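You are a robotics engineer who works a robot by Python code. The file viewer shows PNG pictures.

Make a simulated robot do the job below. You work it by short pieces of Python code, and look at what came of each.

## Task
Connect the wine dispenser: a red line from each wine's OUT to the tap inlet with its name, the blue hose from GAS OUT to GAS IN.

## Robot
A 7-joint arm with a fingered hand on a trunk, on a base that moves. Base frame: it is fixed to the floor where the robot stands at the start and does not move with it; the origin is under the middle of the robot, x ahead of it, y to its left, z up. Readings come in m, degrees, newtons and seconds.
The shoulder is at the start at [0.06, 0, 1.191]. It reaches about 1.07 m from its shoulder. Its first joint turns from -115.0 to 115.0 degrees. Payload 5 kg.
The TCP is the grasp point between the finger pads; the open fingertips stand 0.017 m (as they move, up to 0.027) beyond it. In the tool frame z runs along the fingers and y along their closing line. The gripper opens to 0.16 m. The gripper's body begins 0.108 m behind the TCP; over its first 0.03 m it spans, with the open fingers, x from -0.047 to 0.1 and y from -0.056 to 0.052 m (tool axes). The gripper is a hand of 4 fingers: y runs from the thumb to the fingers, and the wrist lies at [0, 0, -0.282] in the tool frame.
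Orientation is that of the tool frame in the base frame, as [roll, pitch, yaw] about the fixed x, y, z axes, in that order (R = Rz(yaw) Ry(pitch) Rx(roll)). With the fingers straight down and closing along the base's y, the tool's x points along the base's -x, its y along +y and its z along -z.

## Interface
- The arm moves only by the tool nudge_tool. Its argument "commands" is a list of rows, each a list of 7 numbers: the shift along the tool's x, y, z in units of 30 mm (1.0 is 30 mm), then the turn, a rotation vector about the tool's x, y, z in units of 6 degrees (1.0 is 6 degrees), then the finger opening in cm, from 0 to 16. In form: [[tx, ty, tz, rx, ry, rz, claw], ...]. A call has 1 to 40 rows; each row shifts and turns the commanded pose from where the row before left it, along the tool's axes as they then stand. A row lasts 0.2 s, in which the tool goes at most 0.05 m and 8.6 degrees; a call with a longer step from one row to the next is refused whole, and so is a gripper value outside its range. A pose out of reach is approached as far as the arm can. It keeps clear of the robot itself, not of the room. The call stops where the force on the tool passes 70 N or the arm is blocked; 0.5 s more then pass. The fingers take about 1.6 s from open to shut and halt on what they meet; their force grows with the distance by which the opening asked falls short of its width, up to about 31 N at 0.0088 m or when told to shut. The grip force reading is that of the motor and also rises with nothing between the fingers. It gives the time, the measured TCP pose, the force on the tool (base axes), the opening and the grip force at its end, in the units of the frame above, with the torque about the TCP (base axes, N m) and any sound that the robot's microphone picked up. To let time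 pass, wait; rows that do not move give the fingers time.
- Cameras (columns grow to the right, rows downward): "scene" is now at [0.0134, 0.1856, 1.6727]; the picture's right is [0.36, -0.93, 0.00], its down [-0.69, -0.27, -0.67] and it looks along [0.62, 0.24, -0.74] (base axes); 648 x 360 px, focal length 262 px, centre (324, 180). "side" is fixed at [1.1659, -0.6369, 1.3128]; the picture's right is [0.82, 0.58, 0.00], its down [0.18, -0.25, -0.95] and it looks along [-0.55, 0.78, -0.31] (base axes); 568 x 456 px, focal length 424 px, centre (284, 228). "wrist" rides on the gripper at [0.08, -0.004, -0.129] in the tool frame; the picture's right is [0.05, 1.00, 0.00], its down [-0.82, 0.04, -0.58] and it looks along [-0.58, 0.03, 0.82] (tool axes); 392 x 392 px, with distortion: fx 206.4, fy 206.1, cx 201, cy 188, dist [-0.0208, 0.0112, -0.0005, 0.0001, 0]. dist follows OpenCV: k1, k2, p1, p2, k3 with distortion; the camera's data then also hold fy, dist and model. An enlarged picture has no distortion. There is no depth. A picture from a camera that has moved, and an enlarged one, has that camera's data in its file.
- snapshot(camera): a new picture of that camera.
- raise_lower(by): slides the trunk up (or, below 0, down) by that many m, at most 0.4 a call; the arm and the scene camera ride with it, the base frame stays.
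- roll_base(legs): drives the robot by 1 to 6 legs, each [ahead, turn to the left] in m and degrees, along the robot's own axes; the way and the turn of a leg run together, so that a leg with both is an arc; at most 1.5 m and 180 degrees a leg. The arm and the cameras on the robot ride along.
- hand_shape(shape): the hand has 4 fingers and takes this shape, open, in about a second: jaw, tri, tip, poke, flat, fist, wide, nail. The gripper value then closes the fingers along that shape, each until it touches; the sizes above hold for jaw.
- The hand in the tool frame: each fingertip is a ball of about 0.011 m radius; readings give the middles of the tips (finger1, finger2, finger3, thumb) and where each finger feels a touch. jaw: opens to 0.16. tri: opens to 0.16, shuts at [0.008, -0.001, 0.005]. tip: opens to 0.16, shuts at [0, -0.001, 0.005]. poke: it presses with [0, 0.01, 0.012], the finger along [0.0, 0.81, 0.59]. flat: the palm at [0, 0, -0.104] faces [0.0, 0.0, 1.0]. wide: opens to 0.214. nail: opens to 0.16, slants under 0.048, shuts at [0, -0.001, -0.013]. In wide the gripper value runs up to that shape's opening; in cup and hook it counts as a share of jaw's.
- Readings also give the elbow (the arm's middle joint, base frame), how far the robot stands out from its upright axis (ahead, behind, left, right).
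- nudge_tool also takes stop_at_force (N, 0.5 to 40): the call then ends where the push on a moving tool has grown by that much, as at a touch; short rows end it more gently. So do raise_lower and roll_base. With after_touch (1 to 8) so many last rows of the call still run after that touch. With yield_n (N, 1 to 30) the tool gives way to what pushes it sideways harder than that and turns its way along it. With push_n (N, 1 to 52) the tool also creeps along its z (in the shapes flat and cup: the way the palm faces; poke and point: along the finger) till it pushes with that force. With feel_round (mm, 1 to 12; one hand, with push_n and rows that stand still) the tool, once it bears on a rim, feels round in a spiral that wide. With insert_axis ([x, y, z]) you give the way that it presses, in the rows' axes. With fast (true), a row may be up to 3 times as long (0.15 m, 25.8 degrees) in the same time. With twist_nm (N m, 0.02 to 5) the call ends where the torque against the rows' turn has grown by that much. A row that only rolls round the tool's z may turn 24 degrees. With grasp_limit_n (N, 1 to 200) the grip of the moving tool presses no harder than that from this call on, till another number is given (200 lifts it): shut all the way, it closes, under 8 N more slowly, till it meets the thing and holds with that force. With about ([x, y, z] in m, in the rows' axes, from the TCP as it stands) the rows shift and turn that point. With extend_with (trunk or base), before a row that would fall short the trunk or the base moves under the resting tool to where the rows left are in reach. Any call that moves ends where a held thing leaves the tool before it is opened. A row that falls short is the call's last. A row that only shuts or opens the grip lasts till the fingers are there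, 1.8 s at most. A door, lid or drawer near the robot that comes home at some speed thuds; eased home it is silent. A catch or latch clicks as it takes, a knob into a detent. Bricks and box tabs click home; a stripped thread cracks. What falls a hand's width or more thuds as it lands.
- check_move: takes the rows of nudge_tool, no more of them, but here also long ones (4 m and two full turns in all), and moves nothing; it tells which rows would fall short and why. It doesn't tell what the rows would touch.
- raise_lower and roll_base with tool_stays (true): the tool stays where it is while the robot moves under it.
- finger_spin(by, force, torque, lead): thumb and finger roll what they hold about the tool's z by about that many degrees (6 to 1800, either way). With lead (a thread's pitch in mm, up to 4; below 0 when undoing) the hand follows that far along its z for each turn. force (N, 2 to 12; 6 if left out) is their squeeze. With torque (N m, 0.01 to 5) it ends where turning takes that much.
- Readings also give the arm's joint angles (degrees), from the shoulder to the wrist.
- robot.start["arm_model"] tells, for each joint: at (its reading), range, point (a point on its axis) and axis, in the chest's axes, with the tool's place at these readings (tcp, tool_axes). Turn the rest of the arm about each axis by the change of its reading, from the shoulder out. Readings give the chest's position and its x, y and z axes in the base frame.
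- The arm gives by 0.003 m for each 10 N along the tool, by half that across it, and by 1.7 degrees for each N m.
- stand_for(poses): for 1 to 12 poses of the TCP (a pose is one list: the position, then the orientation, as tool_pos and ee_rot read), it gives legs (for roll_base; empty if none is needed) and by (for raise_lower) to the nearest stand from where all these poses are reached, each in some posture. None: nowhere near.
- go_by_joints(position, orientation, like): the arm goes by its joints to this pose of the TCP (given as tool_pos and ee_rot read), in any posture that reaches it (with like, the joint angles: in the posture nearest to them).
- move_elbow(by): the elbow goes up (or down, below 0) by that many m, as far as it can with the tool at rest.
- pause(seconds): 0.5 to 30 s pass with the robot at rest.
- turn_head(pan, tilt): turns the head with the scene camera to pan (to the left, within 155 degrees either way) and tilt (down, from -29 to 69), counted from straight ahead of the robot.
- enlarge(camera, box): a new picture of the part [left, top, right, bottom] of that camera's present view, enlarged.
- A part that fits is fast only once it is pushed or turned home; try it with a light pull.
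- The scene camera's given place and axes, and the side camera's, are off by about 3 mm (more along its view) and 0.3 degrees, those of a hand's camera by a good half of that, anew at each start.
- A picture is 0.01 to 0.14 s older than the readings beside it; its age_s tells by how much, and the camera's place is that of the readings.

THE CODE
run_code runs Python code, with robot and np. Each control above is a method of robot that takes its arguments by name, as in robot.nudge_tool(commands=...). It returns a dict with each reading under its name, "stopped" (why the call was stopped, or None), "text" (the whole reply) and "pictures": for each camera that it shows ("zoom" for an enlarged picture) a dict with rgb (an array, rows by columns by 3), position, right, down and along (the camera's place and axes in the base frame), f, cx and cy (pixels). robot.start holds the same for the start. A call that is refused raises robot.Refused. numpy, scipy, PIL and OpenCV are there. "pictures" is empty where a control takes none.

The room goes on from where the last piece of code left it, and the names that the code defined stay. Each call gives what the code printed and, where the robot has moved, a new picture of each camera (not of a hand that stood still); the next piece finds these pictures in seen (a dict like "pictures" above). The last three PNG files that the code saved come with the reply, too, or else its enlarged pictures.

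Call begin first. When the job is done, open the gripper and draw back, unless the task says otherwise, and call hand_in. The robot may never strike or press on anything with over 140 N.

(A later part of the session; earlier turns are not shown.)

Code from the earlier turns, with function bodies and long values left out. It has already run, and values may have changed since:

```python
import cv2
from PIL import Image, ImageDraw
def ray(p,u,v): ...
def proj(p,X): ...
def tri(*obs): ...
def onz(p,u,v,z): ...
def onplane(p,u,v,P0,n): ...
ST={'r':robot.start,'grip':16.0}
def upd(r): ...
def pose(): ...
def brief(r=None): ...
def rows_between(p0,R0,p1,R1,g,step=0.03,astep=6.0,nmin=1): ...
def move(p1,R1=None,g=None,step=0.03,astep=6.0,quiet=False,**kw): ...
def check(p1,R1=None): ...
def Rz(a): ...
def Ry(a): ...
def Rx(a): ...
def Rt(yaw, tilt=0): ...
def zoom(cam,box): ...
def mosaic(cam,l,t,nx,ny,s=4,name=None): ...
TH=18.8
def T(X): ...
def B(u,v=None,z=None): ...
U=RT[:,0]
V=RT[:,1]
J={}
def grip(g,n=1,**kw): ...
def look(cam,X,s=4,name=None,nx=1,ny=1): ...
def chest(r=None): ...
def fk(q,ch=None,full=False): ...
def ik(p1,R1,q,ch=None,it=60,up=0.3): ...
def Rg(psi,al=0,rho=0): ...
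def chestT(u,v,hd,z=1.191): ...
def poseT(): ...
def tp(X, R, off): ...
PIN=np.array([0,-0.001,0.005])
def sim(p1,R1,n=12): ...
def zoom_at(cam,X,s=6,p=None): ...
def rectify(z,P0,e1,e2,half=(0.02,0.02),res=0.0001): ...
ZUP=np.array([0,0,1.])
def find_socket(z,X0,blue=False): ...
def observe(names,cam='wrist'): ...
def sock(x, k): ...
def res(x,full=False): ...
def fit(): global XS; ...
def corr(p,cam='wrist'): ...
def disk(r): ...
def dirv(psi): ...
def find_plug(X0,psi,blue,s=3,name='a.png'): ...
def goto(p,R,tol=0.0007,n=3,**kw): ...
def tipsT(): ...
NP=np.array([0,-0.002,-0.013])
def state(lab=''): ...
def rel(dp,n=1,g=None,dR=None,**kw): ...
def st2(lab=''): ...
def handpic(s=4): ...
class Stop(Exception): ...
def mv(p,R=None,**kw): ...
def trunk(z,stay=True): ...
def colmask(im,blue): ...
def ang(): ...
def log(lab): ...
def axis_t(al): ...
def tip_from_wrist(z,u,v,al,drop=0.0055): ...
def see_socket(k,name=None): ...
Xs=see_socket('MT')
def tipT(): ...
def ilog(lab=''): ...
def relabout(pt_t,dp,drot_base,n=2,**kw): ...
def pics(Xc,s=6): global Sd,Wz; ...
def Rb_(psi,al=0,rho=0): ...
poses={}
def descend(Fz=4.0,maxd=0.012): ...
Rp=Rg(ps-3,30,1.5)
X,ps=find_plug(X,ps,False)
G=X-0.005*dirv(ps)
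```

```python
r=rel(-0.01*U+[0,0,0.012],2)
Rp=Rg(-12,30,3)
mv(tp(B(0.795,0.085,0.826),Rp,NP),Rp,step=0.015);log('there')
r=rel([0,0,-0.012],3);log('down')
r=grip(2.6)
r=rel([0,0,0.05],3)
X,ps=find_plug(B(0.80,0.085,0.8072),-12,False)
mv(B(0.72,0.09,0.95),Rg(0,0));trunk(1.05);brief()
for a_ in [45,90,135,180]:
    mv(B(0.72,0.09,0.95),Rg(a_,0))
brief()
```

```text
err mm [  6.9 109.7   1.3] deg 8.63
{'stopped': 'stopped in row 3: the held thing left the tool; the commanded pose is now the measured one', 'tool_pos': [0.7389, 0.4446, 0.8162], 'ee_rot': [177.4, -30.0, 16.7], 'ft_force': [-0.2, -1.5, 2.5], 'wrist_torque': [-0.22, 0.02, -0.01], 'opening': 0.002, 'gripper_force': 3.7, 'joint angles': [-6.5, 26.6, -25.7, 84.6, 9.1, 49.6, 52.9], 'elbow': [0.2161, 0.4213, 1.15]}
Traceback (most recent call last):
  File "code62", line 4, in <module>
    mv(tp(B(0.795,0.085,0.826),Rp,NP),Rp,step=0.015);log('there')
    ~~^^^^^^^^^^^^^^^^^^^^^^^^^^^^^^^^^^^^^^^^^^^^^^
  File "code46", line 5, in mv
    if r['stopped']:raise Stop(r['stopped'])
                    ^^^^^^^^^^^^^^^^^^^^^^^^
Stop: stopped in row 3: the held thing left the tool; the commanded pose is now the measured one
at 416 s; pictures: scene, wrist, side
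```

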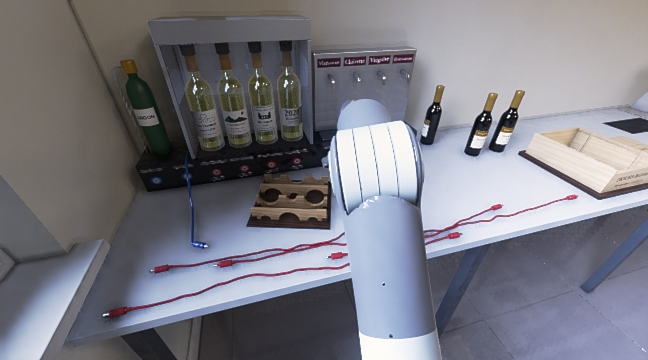

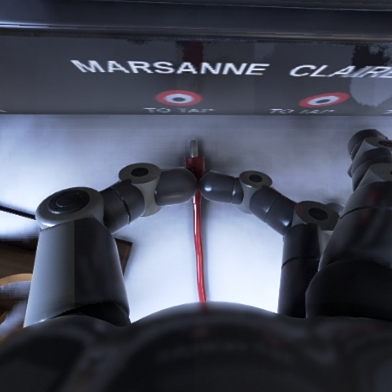

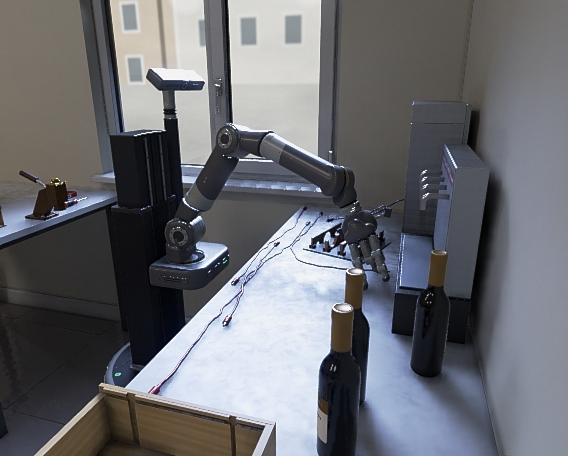

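```python
r=grip(2.6);r=rel([0,0,0.012],2)
def colmask(im,blue):
    f=im.astype(float)+8
    if blue: m=(f[...,2]/f[...,0]>1.6)&(f[...,2]-f[...,0]>25)&(f[...,2]/f[...,1]>1.3)
    else: m=(f[...,0]/f[...,1]>1.22)&(f[...,0]-f[...,1]>9)
    return m.astype('u1')
def find_plug(X0,psi,blue,s=3,name='a.png',quiet=False):
    z=corr(zoom_at('wrist',X0,s));X0=np.array(X0,float);rs=0.0002
    for it in range(3):
        a=dirv(psi);rt=np.cross(a,ZUP);h=0.04 if it==0 else 0.03
        im,_=rectify(z,X0,rt,-a,(h,h),rs)
        m=cv2.morphologyEx(colmask(im,blue),cv2.MORPH_CLOSE,disk(13))
        m=cv2.morphologyEx(m,cv2.MORPH_OPEN,disk(25) if it==0 else np.ones((9,50),'u1'))
        n,lab,st,ce=cv2.connectedComponentsWithStats(m)
        if n<2:Image.fromarray(im).save(name);raise Stop('no plug')
        i=1+np.argmin(np.linalg.norm(ce[1:]-h/rs,axis=1));ys,xs=np.nonzero(lab==i)
        if it==0:
            w,v=np.linalg.eigh(np.cov(xs,ys));d=v[:,1]*(-np.sign(v[1,1]));dps=-np.degrees(np.arctan2(d[0],-d[1]));cx,cy=ce[i]
        else:
            y0,y1=ys.min(),ys.max();yy=np.arange(int(y0+0.2*(y1-y0)),int(y1-0.2*(y1-y0)))
            l=np.array([xs[ys==y].min() for y in yy]);rr=np.array([xs[ys==y].max() for y in yy])
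            k=np.polyfit(yy,(l+rr)/2,1);dps=np.degrees(np.arctan(k[0]));cy=(y0+y1)/2;cx=np.polyval(k,cy)
            wid=np.mean(rr-l+1)*0.2;ln=(y1-y0+1)*0.2
        X0=X0+(cx*rs-h)*rt-(cy*rs-h)*a;psi=psi+dps
    a=dirv(psi);rt=np.cross(a,ZUP);im,_=rectify(z,X0,rt,-a,(0.03,0.035),0.00015)
    im=im.copy();cv2.line(im,(200,0),(200,466),(0,255,0),1);cv2.line(im,(0,233),(400,233),(0,255,0),1)
    if name:Image.fromarray(im).save(name)
    print('plug',T(X0),'psi',round(psi,1),'w',round(wid,1),'len',round(ln,1))
    if not(12.5<wid<16.5 and 24<ln<42):Image.fromarray(im).save('a.png');raise Stop('odd plug size')
    return X0,psi
X,ps=find_plug(B(0.84,0.185,0.8072),0,False)
Rp=Rg(ps,20,3);G=X-0.002*dirv(ps)
r=goto(tp([G[0],G[1],0.8165],Rp,NP),Rp,step=0.005,n=2);r=grip(1.6);state()
r=rel(-0.075*V-0.01*U,10,stop_at_force=6);state()
r=grip(2.8);r=rel([0,0,0.04],3)
```

```text
plug [0.8421 0.1858 0.8072] psi 2.3 w 14.8 len 27.4
goto err [-1.4  0.1  1. ] 0.12 [-4.0, 33.4, -25.0, 72.8, 1.5, 67.3, 45.5] [-1.2, 0.1, -0.7]
 F [0.07, -0.04, -0.03] op 0.016 gf 0.1 z [34.6 18.4 13.1 19.2] tips [-0.0003, 0.016, -0.0129] [0.0, -0.0211, -0.0157] touch None
 F [0.4, 0.5, 0.6] op 0.0157 gf 0.0 z [34.  16.  13.  16.1] tips [-0.0004, 0.0175, -0.0121] [0.0005, -0.0209, -0.0139] touch None
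at 428 s; pictures: scene, wrist, side, a.png
```

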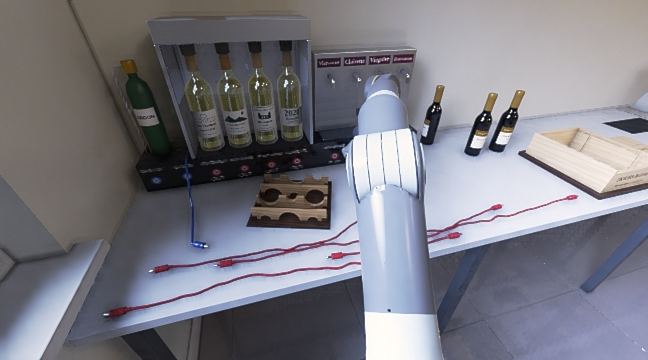

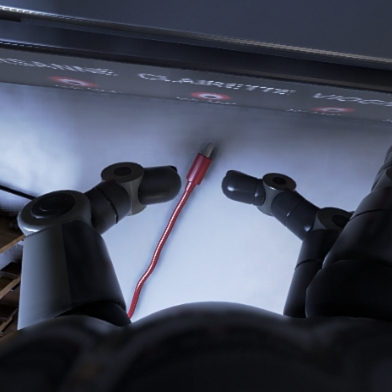

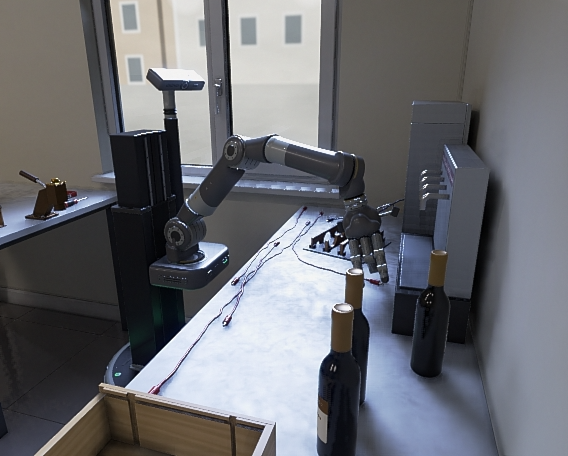

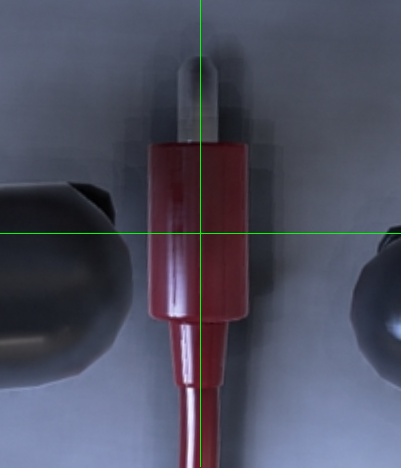

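```python
X,ps=find_plug(B(0.835,0.11,0.8072),-25,False)
Rp=Rg(ps,14,1);G=X-0.008*dirv(ps)
r=goto(tp([G[0],G[1],0.835],Rp,NP),Rp,step=0.015,n=1,g=2.5)
X,ps=find_plug(X,ps,False);G=X-0.008*dirv(ps);Rp=Rg(ps,14,1)
r=goto(tp([G[0],G[1],0.818],Rp,NP),Rp,step=0.005,n=2);state()
descend(3.0)
r=grip(0,grasp_limit_n=5);log('shut');ims=[handpic()['rgb']]
r=rel(-0.005*U+[0,0,0.03],4);log('lift')
r=grip(0,3,grasp_limit_n=200);log('full');ims.append(handpic()['rgb'])
r=upd(robot.pause(seconds=3));log('wait');ims.append(handpic()['rgb'])
Image.fromarray(np.hstack(ims)).save('b.png')
```

```text
plug [0.8299 0.1072 0.8072] psi -21.9 w 14.8 len 27.4
goto err [-0.5 -0.   0.1] 0.12 [-1.1, 39.4, -32.4, 61.1, -3.8, 83.6, 60.0] [0.3, 0.3, 0.3]
plug [0.8305 0.1108 0.8072] psi -21.8 w 14.6 len 27.4
goto err [-0.4  0.9 -0.7] 0.16 [-1.8, 39.5, -32.2, 63.6, -2.6, 80.5, 61.2] [0.1, -0.1, 0.5]
 F [0.1, -0.1, 0.5] op 0.0262 gf 0.0 z [28.6 16.9 13.3 17.9] tips [-0.0002, 0.0225, -0.0122] [0.0001, -0.026, -0.0141] touch None
down F [-0.5, -0.9, 3.4] op 0.0258 gf 0.0 z [24.2 11.6  7.3 12.7] tips [-0.0002, 0.0225, -0.0122] [0.0, -0.0245, -0.0148] touch [None, None, [-0.0332, 0.1231, -0.0036], [-0.0082, -0.021, -0.0026]]
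shut t 435.6 op 0.0136 gf 0.1 F [0.0, -1.3, 3.8] [11.6 12.8] [([-0.1, -11.0, 2.1], 11), ([-5.9, 6.5, 10.2], 61)]
lift t 436.9 op 0.0076 gf 2.8 F [-0.2, 0.0, 0.2] [38.5 40.8] [([-1.0, -9.9, 2.1], 13), ([-1.3, 11.0, 4.6], 23)]
full t 438.0 op 0.0074 gf 14.8 F [-0.4, 0.4, -0.2] [38.9 40.7] [([0.0, -6.4, 1.3], 11), ([-0.8, 9.4, 4.1], 24)]
wait t 441.0 op 0.0074 gf 14.2 F [0.6, -0.3, 0.3] [38.9 40.7] [([0.0, -5.1, 1.9], 20), ([0.2, 8.6, 3.1], 20)]
at 441 s; pictures: scene, wrist, side, a.png, b.png
```

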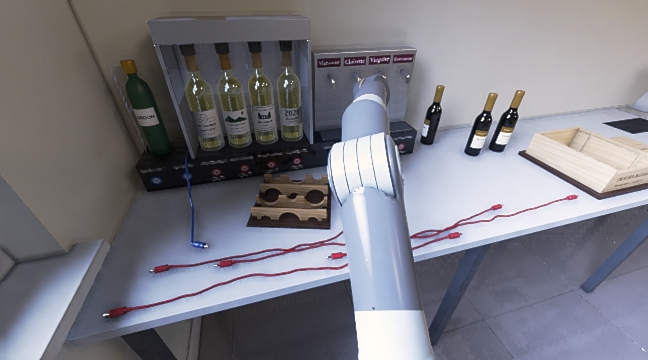

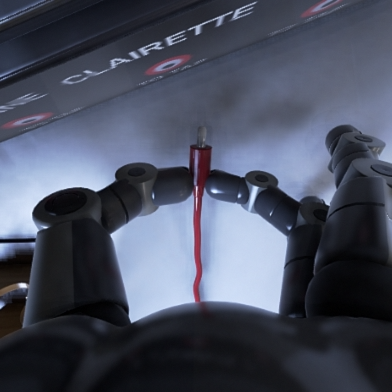

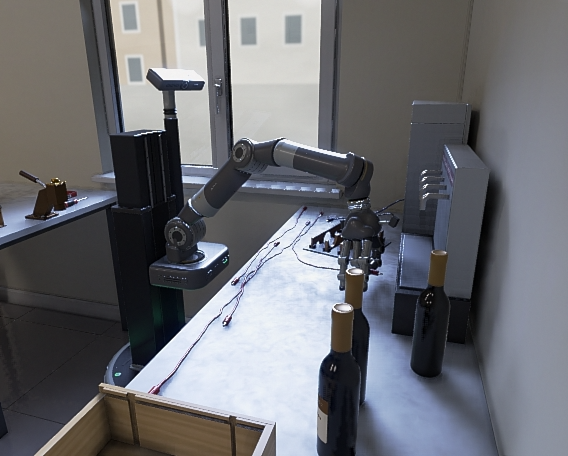

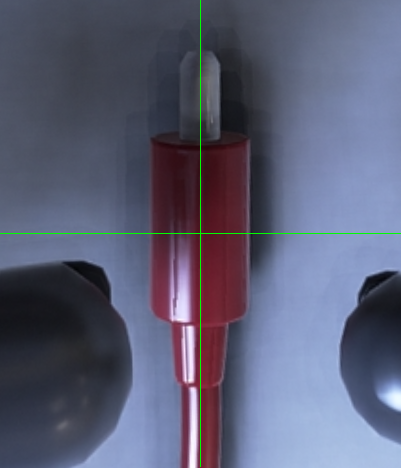

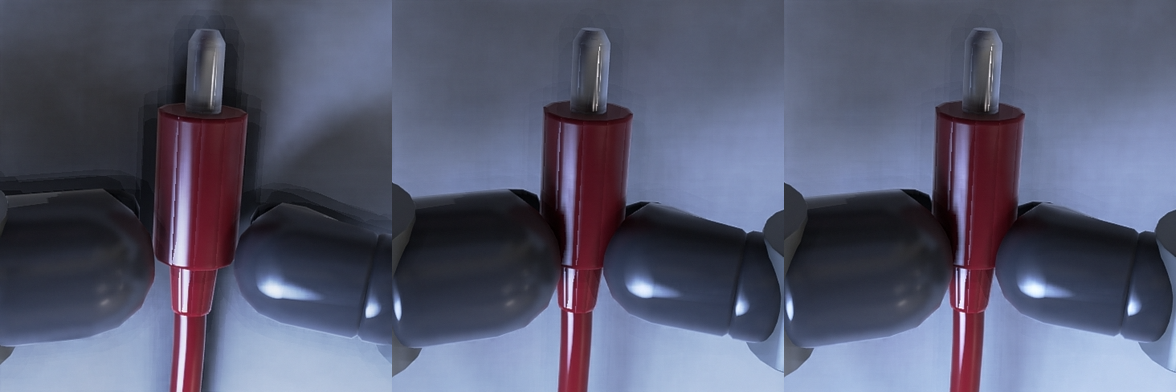

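```python
z=handpic();TIP=tip_from_wrist(z,199,30,14,0.0045);print(TIP,tip_from_wrist(z,197,113,14,0.0045))
Ri=Rg(-8,14,0)
mv(tp(Xs-0.035*U,Ri,TIP),Ri,step=0.012,astep=3)
r=goto(tp(Xs-0.03*U,Ri,TIP),Ri,step=0.005,n=1);ilog()
Wz=corr(look('wrist',Xs-0.02*U,3));Image.fromarray(Wz['rgb']).resize((784,784),Image.BICUBIC).save('b.png')
p,R=pose();print('tip px',proj(Wz,p+R@TIP)*2,'sock px',proj(Wz,Xs)*2)
Sd=look('side',Xs-0.02*U,6)
Image.fromarray(Sd['rgb'][150:290,160:370]).resize((840,560),Image.BICUBIC).save('c.png')
print('pred',(proj(Sd,p+R@TIP+0.006*U+[0,0,0.0025])-[160,150])*4)
```

```text
[ 0.0358 -0.0008  0.0011] [ 0.0229 -0.0005 -0.0022]
goto err [ 0.2 -1.1  0.2] 0.22 [-6.6, 34.5, -28.4, 66.6, -4.7, 81.7, 53.9] [-0.2, 0.0, -0.9]
 tip-sock [-29.8  -1.1   0.1] F [-0.2  0.1 -0.9] M [-0.   -0.01  0.02] gf 13.6 op 0.0073 sp [0.0949, 0.0053] [([-0.1, -5.8, 1.7], 16), ([-0.7, 10.4, 3.3], 18)]
tip px [410.8432 468.6472] sock px [374.2227 152.873 ]
pred [465.0402 292.1906]
at 444 s; pictures: scene, wrist, side, b.png, c.png
```

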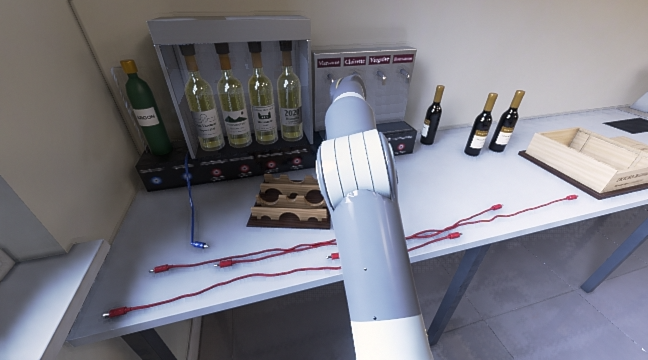

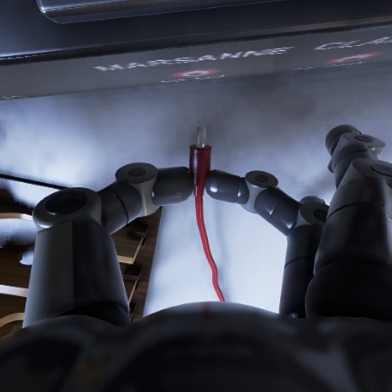

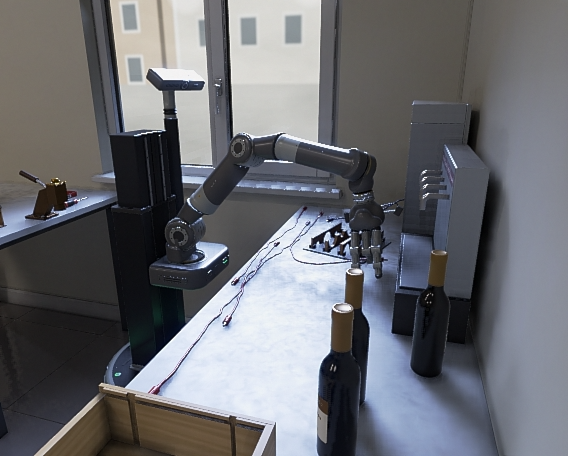

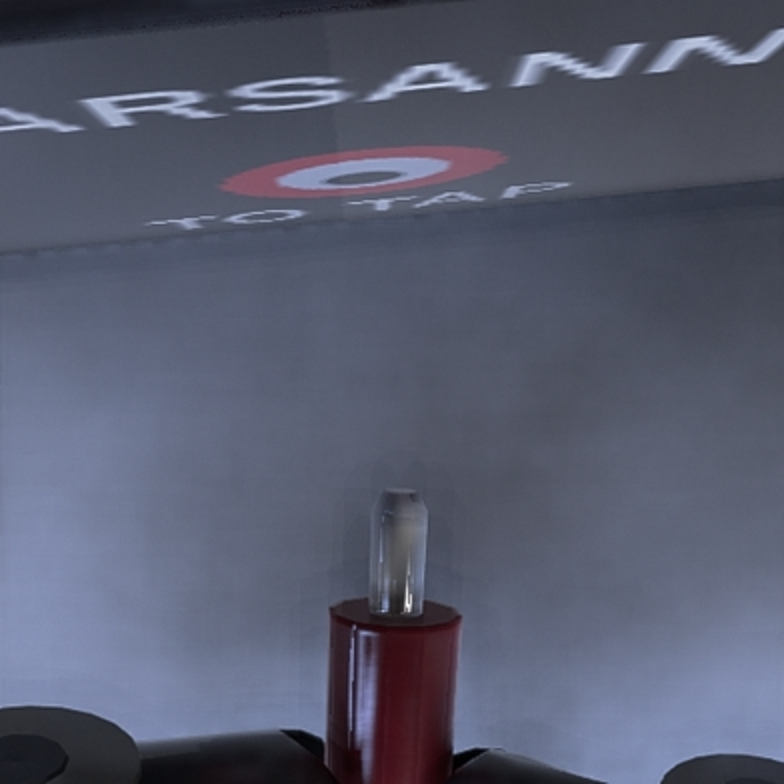

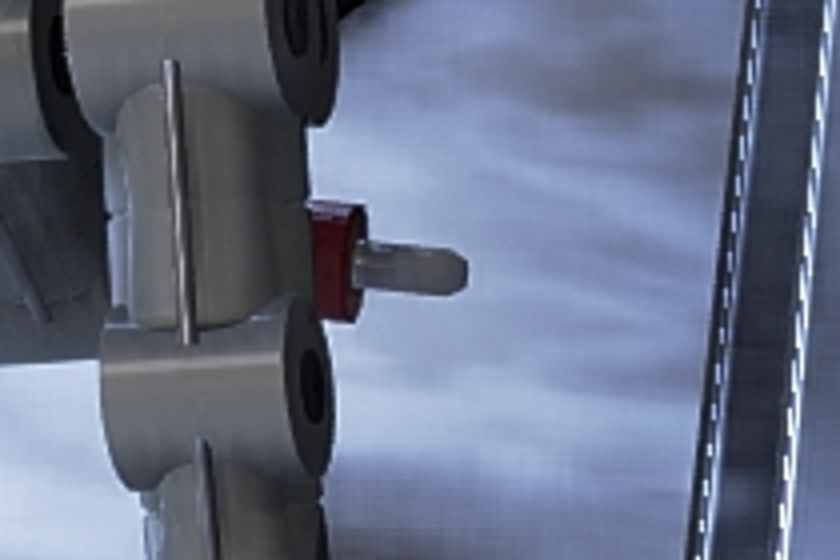

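```python
def settle(t=0.5):
    return upd(robot.pause(seconds=t))
s=robot.snapshot(camera='wrist');print([k for k in s.keys()],s.get('tool_pos'),ST['r']['tool_pos'])
settle();ilog('settled')
TIP=TIP+np.array([0.0006,0,-0.0024])
t0=tipT();goal=t0+[0.026,0.0011,0];goal[2]=0.8378
r=move(tp(B(goal),Ri,TIP),Ri,step=0.008,quiet=True);settle();ilog()
r=move(tp(B(goal),Ri,TIP),Ri,step=0.008,quiet=True);settle();ilog();print(goal-T(Xs))
pics(Xs-0.004*U,4)
```

```text
['stopped', 'text', 'taken', 'pictures'] None [0.7169, 0.4537, 0.8304]
settled tip-sock [-29.8  -1.   -0.1] F [ 0.2 -0.1 -0.3] M [ 0.01 -0.03  0.02] gf 14.2 op 0.0073 sp [0.0949, 0.0053] [([-0.2, -5.3, 2.5], 25), ([-1.0, 10.0, 4.1], 23)]
 tip-sock [-4.9  1.5  0.9] F [ 0.2 -0.2 -0.3] M [-0.01  0.01 -0.02] gf 13.7 op 0.0066 sp [0.0949, 0.0039] [([0.3, -8.3, 1.9], 13), ([-0.5, 8.8, 5.3], 31)]
 tip-sock [-1.1 -0.5 -1.2] F [ 0.3 -0.2 -0.1] M [-0.   -0.01 -0.03] gf 13.9 op 0.0066 sp [0.0949, 0.0039] [([0.1, -7.9, 1.7], 12), ([-0.2, 9.4, 4.8], 27)]
[-0.0037  0.0001  0.    ]
at 448 s; pictures: scene, wrist, side, a.png
```

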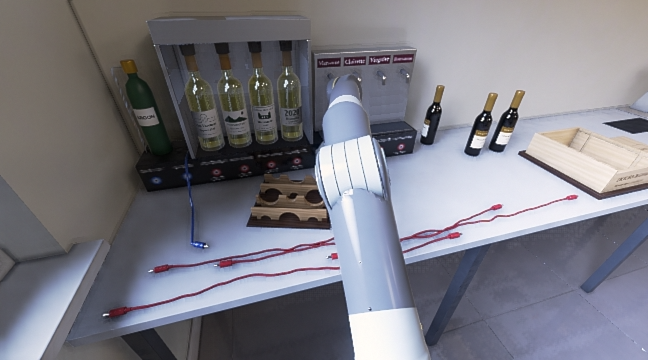

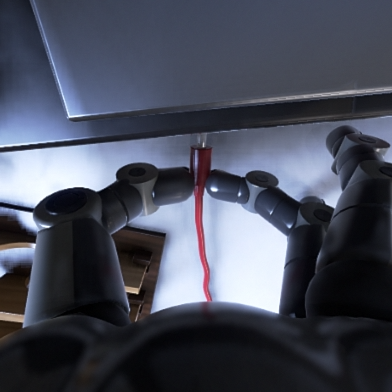

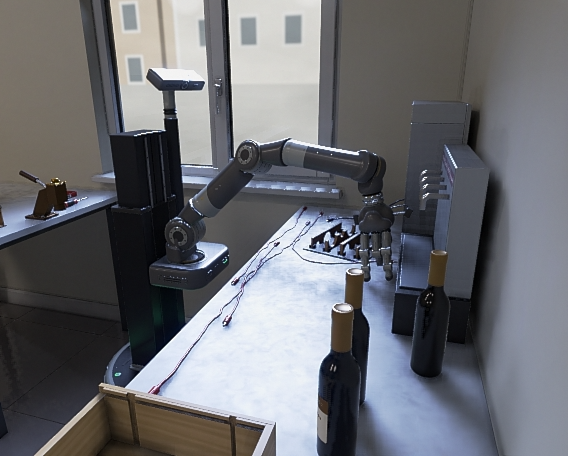

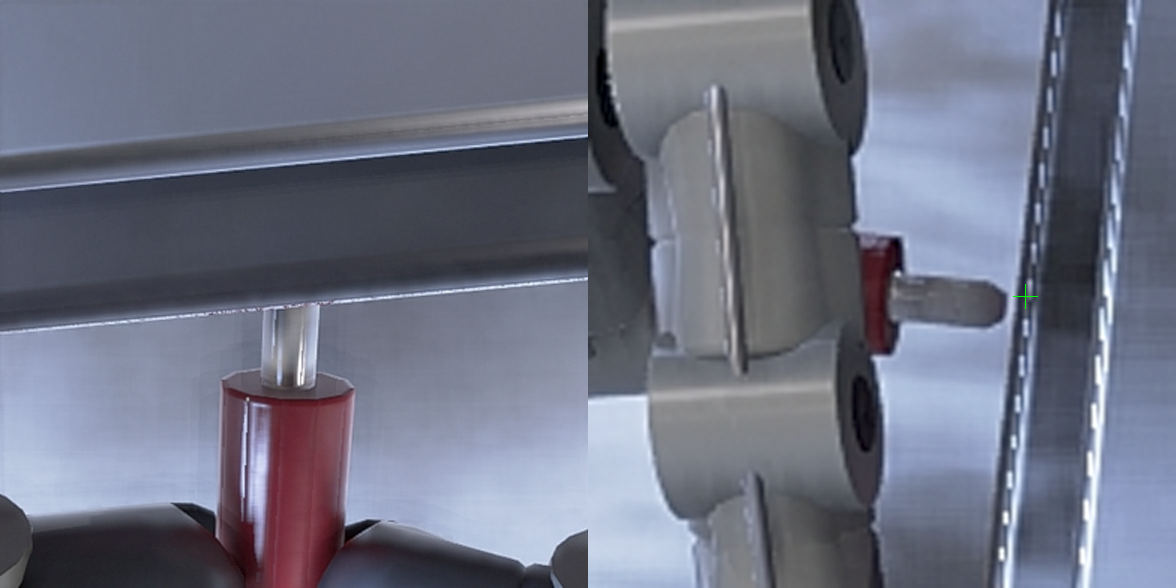

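```python
r=rel(np.array([0,0,0.001])+0.0005*V,1);ilog()
for i in range(7):
    r=rel(0.0015*dirv(-3),1);r=settle();ilog(i)
    if T(r['mean force'])[0]<-3.5 or not(r.get('touch') and r['touch'][1]):break
pics(Xs-0.004*U,4)
```

```text
tip-sock [-2.4 -0.6  1.6] F [-0.6 -0.6 -0.5] M [-0.03 -0.01 -0.02] gf 13.9 op 0.0066 sp [0.0949, 0.0039] [([0.6, -8.6, 1.2], 9), ([-0.7, 8.2, 4.2], 27)]
0 tip-sock [-0.9 -1.1 -0.2] F [ 0.   0.2 -0.5] M [-0.01  0.    0.03] gf 14.0 op 0.0066 sp [0.0949, 0.0039] [([-0.2, -8.8, 1.4], 9), ([-0.2, 8.6, 4.3], 27)]
1 tip-sock [-0.3 -0.3  1.4] F [-0.  -0.1 -0.1] M [-0.03 -0.01  0.  ] gf 13.8 op 0.0066 sp [0.0949, 0.0039] [([0.4, -8.2, 2.3], 16), ([-0.1, 9.1, 3.9], 23)]
2 tip-sock [2.4 0.5 0.3] F [-0.   0.9 -0.3] M [-0.02  0.01  0.02] gf 14.0 op 0.0059 sp [0.0949, 0.0039] [([0.0, -8.8, 5.0], 30), ([3.3, 9.0, 8.3], 45)]
3 tip-sock [ 2.5 -0.2 -1. ] F [-1.5  1.3 -0.6] M [-0.05 -0.02  0.05] gf 30.9 op 0.0041 sp [0.0941, 0.0048] [([2.2, -7.3, 7.7], 48), ([3.5, 8.0, 9.4], 51)]
4 tip-sock [ 2.9 -0.2 -1.1] F [-6.5  1.5 -0.7] M [-0.   -0.06  0.05] gf 30.6 op 0.004 sp [0.0941, 0.0048] [([2.0, -7.7, 6.9], 43), ([3.5, 7.5, 8.9], 52)]
at 453 s; pictures: scene, wrist, side, a.png
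```

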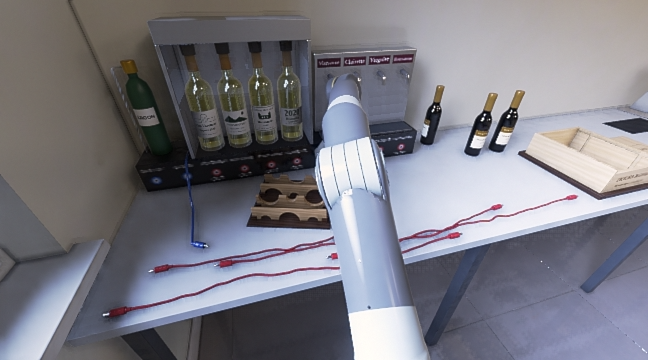

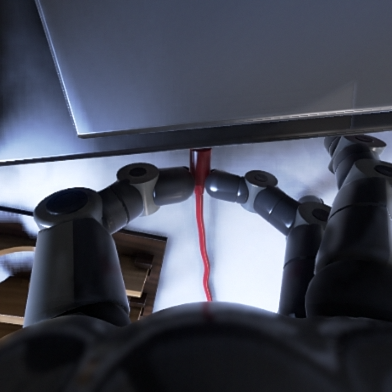

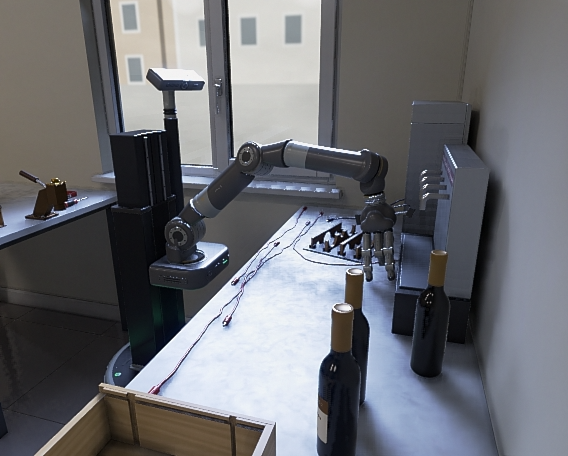

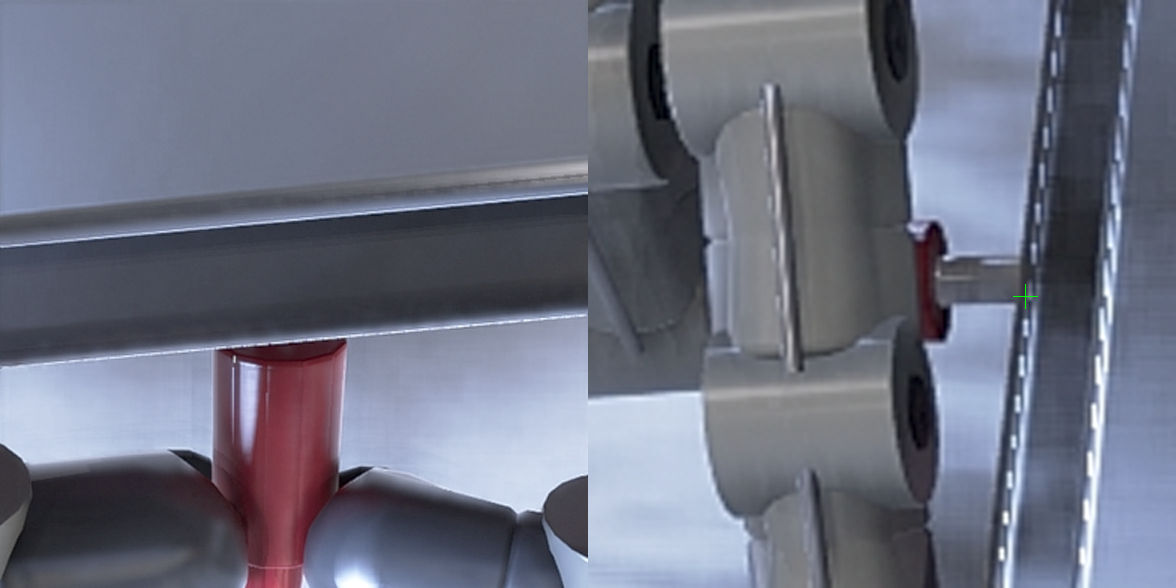

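```python
for i in range(3):
    r=rel(np.array([0,0,0.0016]),1);r=settle();ilog(i)
pics(Xs-0.004*U,4)
```

```text
0 tip-sock [ 3.  -0.3 -0.6] F [-5.8  1.4 -1.6] M [ 0.   -0.02  0.05] gf 30.5 op 0.0042 sp [0.0941, 0.0048] [([1.9, -7.7, 7.8], 46), ([3.9, 8.2, 9.0], 50)]
1 tip-sock [3.9 1.  0.9] F [-4.6  1.4 -3.4] M [-0.05  0.07  0.02] gf 30.9 op 0.0041 sp [0.0941, 0.0048] [([0.6, -6.8, 7.8], 49), ([3.8, 8.1, 10.0], 53)]
2 tip-sock [2.7 0.4 2.6] F [-4.6  1.3 -4.2] M [-0.02  0.11  0.07] gf 31.3 op 0.0041 sp [0.0941, 0.0048] [([2.5, -7.1, 7.8], 49), ([3.5, 8.2, 9.2], 50)]
at 456 s; pictures: scene, wrist, side, a.png
```

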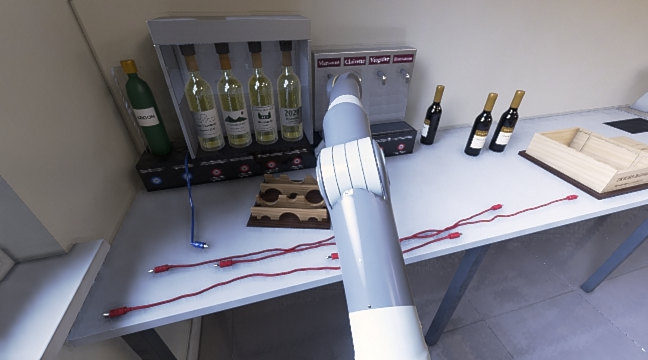

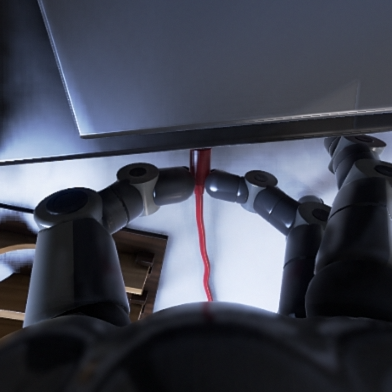

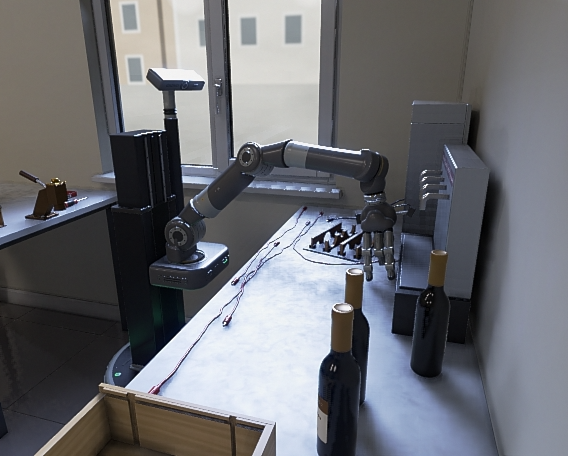

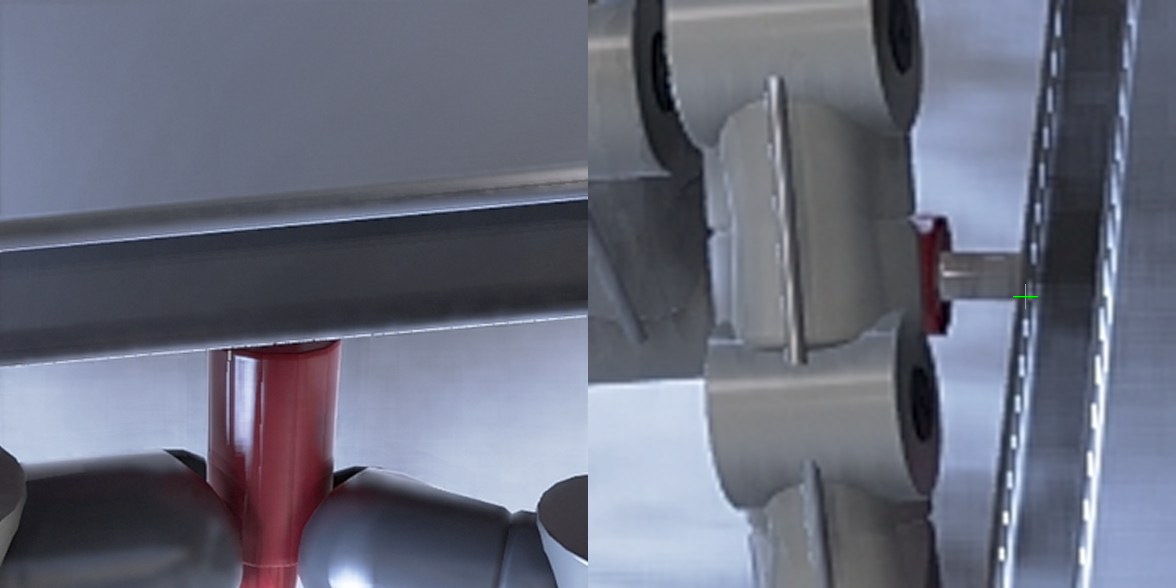

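```python
r=rel(np.array([0,0,-0.0035]),1)
lat=dirv(-8+90)
r=relabout(TIP,[0,0,0],lat*7.0,3);r=settle();ilog('level')
pics(Xs-0.004*U,4);Image.open('a.png').save('b.png')
for i in range(4):
    r=rel(0.0015*dirv(-3),1);r=settle();ilog(i);print(r['text'][-200:] if 'sound' in r['text'] else '')
    if T(r['mean force'])[0]<-9 or not(r.get('touch') and r['touch'][1]):break
pics(Xs-0.004*U,4)
```

```text
level tip-sock [4.7 1.  1. ] F [-3.4  1.5 -0.6] M [-0.03  0.01  0.04] gf 31.2 op 0.0042 sp [0.0941, 0.0048] [([2.1, -7.4, 8.0], 48), ([3.9, 9.3, 9.6], 48)]
0 tip-sock [5.1 1.1 0.8] F [-7.5  1.8 -0.2] M [-0.01 -0.05  0.05] gf 30.9 op 0.0042 sp [0.0941, 0.0048] [([2.2, -7.1, 8.2], 50), ([4.0, 9.0, 8.7], 47)]

1 tip-sock [6.5 0.7 0.3] F [-8.4  2.  -0.7] M [-0.   -0.01  0.1 ] gf 30.9 op 0.0042 sp [0.0941, 0.0048] [([0.6, -7.1, 8.2], 49), ([4.3, 8.1, 9.8], 53)]

2 tip-sock [ 6.5 -0.8  1.2] F [-13.6   3.1  -0.9] M [ 0.   -0.02  0.14] gf 30.9 op 0.0042 sp [0.0941, 0.0048] [([0.7, -7.5, 7.1], 44), ([3.3, 7.7, 9.8], 53)]
at 461 s; pictures: scene, wrist, side, b.png, a.png
```

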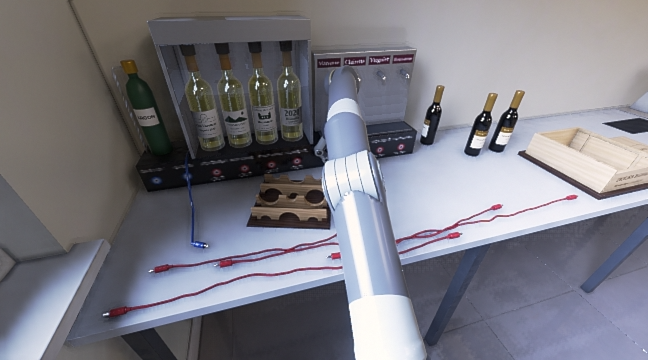

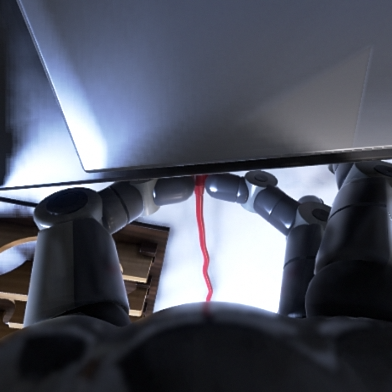

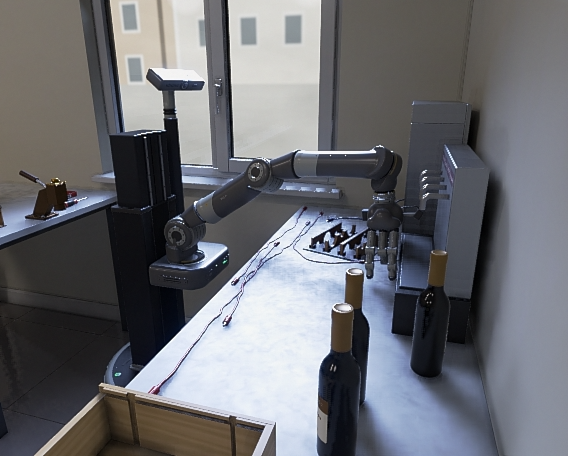

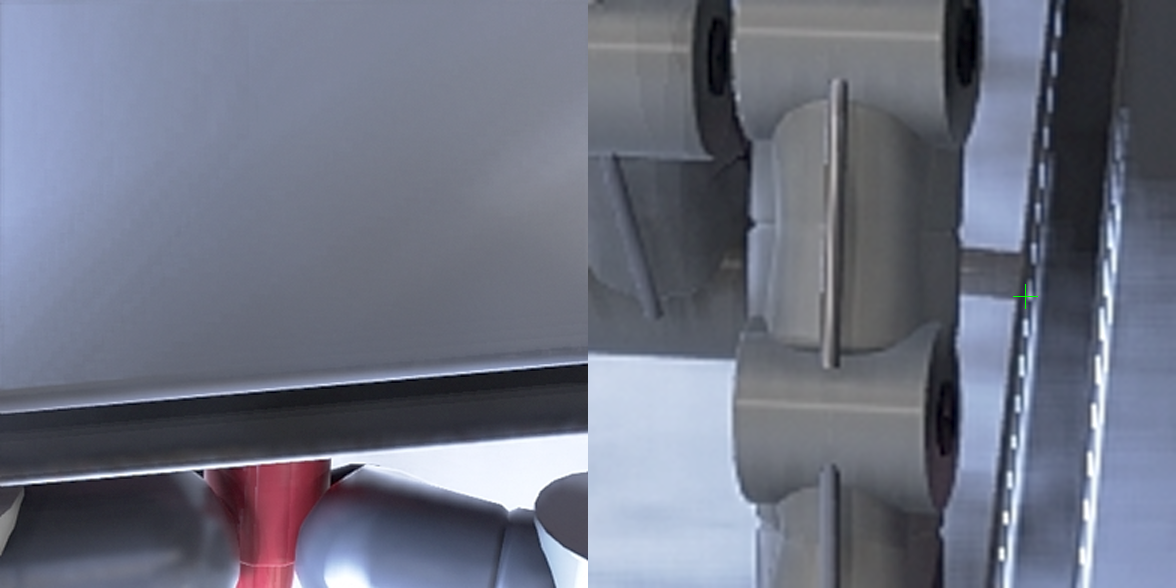

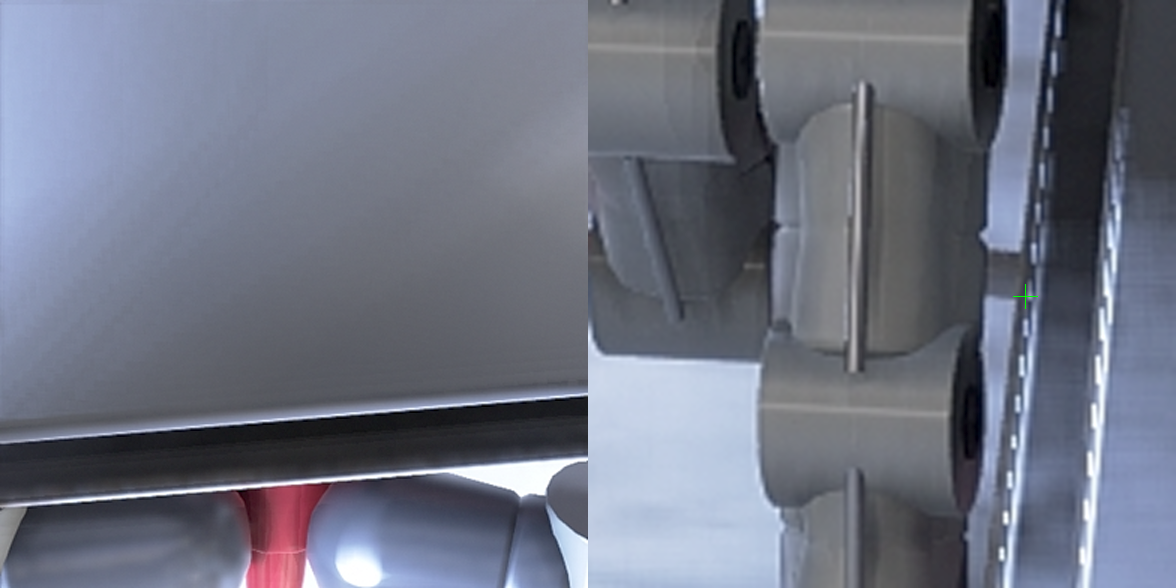

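```python
r=rel(-0.003*dirv(-8),1);r=settle();ilog('eased')
r=grip(2.4);r=settle();ilog('open')
r=rel(np.array([0,0,0.03])-0.012*U,4)
r=rel(np.array([0,0,0.04])-0.04*U,4)
pics(Xs-0.015*U,4)
```

```text
eased tip-sock [ 6.4 -0.7  1.2] F [-3.   0.7 -0.4] M [-0.    0.02  0.13] gf 30.3 op 0.0042 sp [0.0941, 0.0048] [([0.0, -7.3, 7.0], 44), ([4.1, 8.8, 9.0], 48)]
open tip-sock [ 6.4 -0.9  1.3] F [ 0.1  0.3 -0. ] M [0.04 0.01 0.02] gf 0.1 op 0.0249 sp [0.1242, -0.0143] ('no touch', None)
at 467 s; pictures: scene, wrist, side, a.png
```

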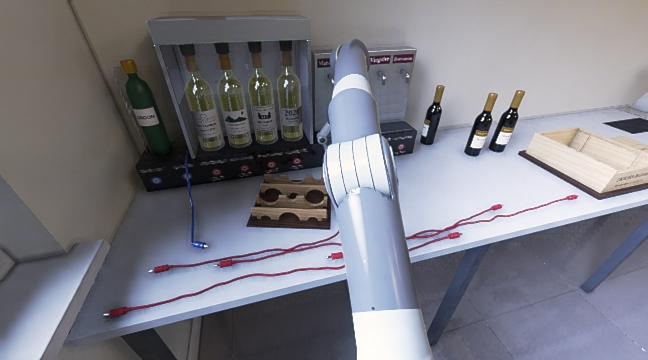

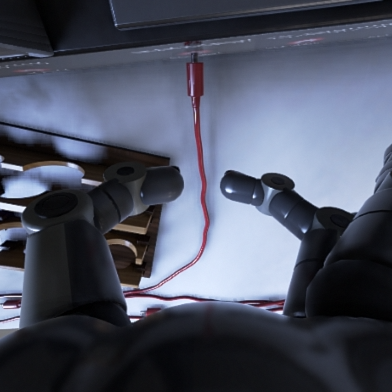

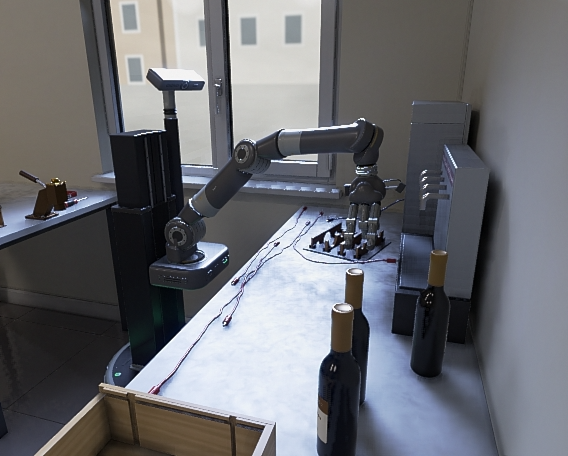

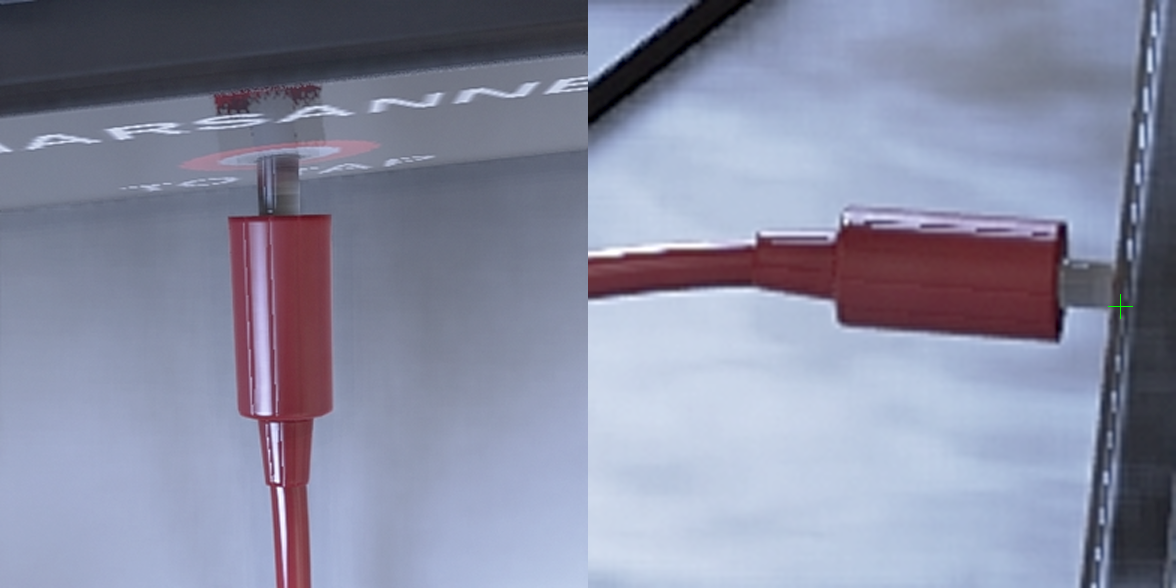

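```python
ZS=0.8403
for k in J:J[k][2]=ZS
Xs=Xs.copy();Xs[2]=ZS
R2=Rg(0,45,3)
mv(tp(Xs-0.07*U+[0,0,0.08],R2,PIN),R2,step=0.02,astep=5)
r=upd(robot.hand_shape(shape='tip'));r=grip(2.6)
mv(tp(Xs-0.041*U+[0,0,0.025],R2,PIN),R2,step=0.015);settle()
X,ps=find_plug(Xs-0.02*U,0,False,name='b.png')
G=X-0.0205*U
r=goto(tp(G,R2,PIN),R2,step=0.008,n=1);settle()
print(tipsT(),T(G))
pics(Xs-0.025*U,4)
```

```text
plug [0.8691 0.1977 0.8403] psi -4.9 w 14.7 len 30.4
goto err [-1.6  0.3  0.2] 0.32 [-3.0, 18.0, -19.1, 98.2, 28.0, 27.3, 41.2] [0.2, 1.2, 0.8]
[[0.8555 0.0753 0.881 ]
 [0.848  0.1732 0.8409]
 [0.8134 0.0736 0.8387]
 [0.8459 0.2225 0.8399]] [0.8486 0.1977 0.8403]
at 476 s; pictures: scene, wrist, side, b.png, a.png
```

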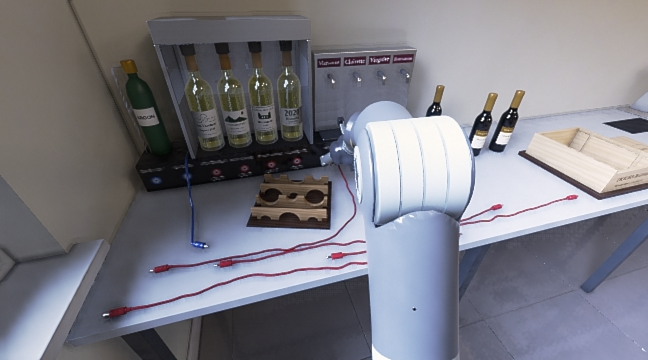

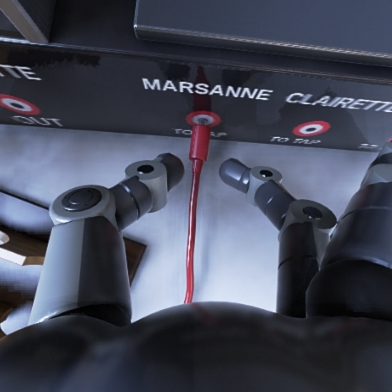

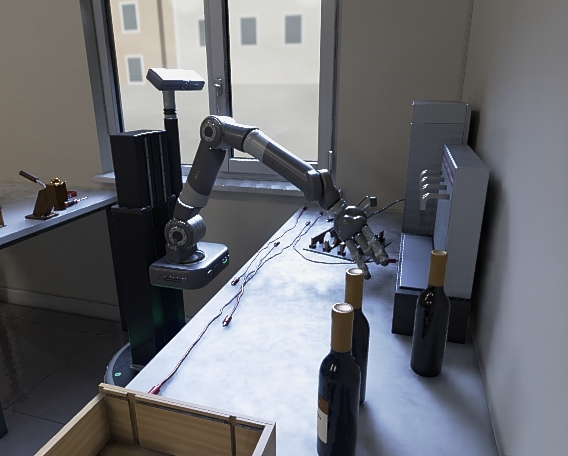

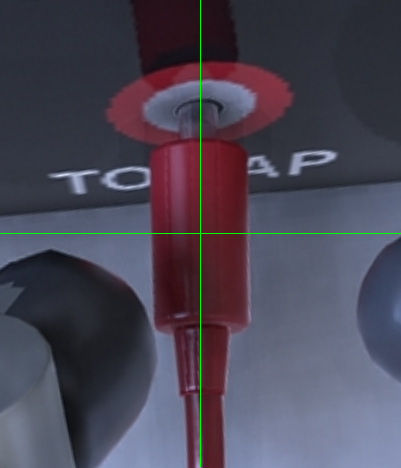

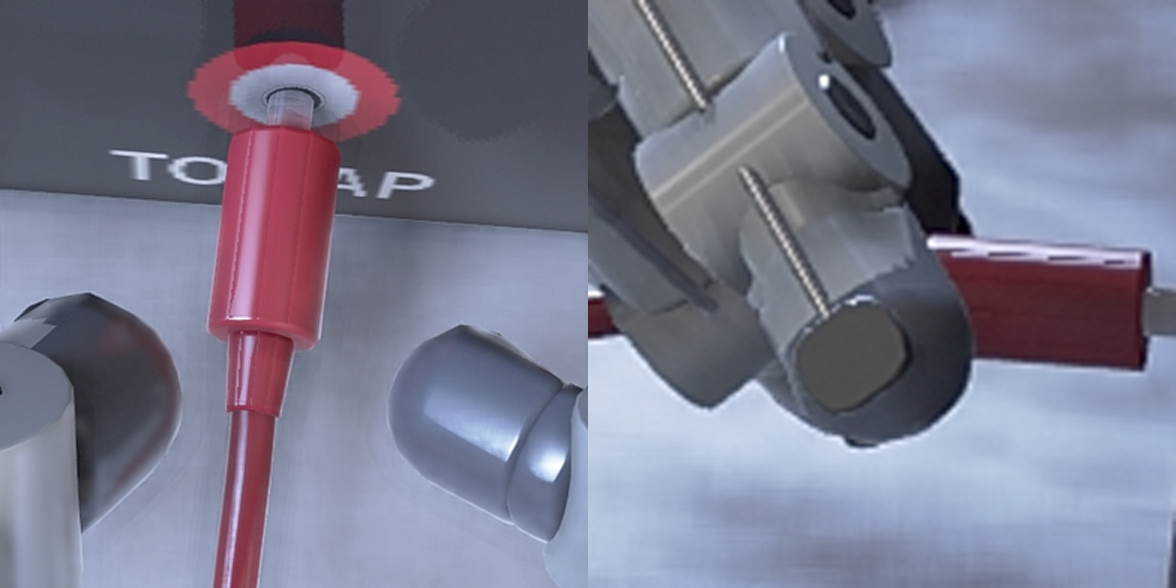

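```python
def plog(lab=''):
    r=ST['r'];p,R=pose();snd=[l for l in r['text'].split('\n') if 'sound' in l or 'click' in l]
    print(lab,'pinch-sock',np.round(T(p+R@PIN-Xs)*1000,1),'F',np.round(T(r.get('mean force',r['ft_force'])),1),'M',np.round(T(r['wrist_torque']),2),'gf',r['gripper_force'],'op',r['opening'],ang(),snd)
r=grip(0,grasp_limit_n=10);r=grip(0,2);plog('shut');a=handpic(3)['rgb']
for i in range(8):
    r=rel(0.002*U,1);plog(i)
    if T(r['ft_force'])[0]<-16:break
pics(Xs-0.02*U,4)
```

```text
shut pinch-sock [-42.6   2.4   0.4] F [-0.6  0.  -0.1] M [-0.01 -0.01  0.  ] gf 9.8 op 0.0001 [([-0.8, -7.7, 2.0], 16), ([-1.1, 9.9, 3.7], 21)] []
0 pinch-sock [-42.2   2.4   0.4] F [-5.5 -0.4  0.6] M [0.02 0.03 0.  ] gf 10.2 op 0.0001 [([-0.1, -7.4, 1.4], 11), ([-2.0, 8.7, 3.6], 25)] []
1 pinch-sock [-40.8   1.9  -0.5] F [-8.9  0.6  0.3] M [ 0.03  0.06 -0.01] gf 10.2 op 0.0001 [([-0.7, -7.7, 1.1], 10), ([-1.7, 8.3, 4.5], 30)] []
2 pinch-sock [-40.4   1.8  -0.2] F [-12.4  -0.1   0.5] M [ 0.05  0.12 -0.01] gf 10.3 op 0.0001 [([-1.1, -6.5, 0.7], 11), ([-1.6, 8.0, 3.8], 27)] []
3 pinch-sock [-40.5   1.1   1. ] F [-16.1   1.6  -0.1] M [0.   0.14 0.03] gf 10.2 op 0.0001 [([-0.2, -6.7, 1.1], 9), ([-0.6, 7.5, 4.0], 28)] []
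at 481 s; pictures: scene, wrist, side, a.png
```

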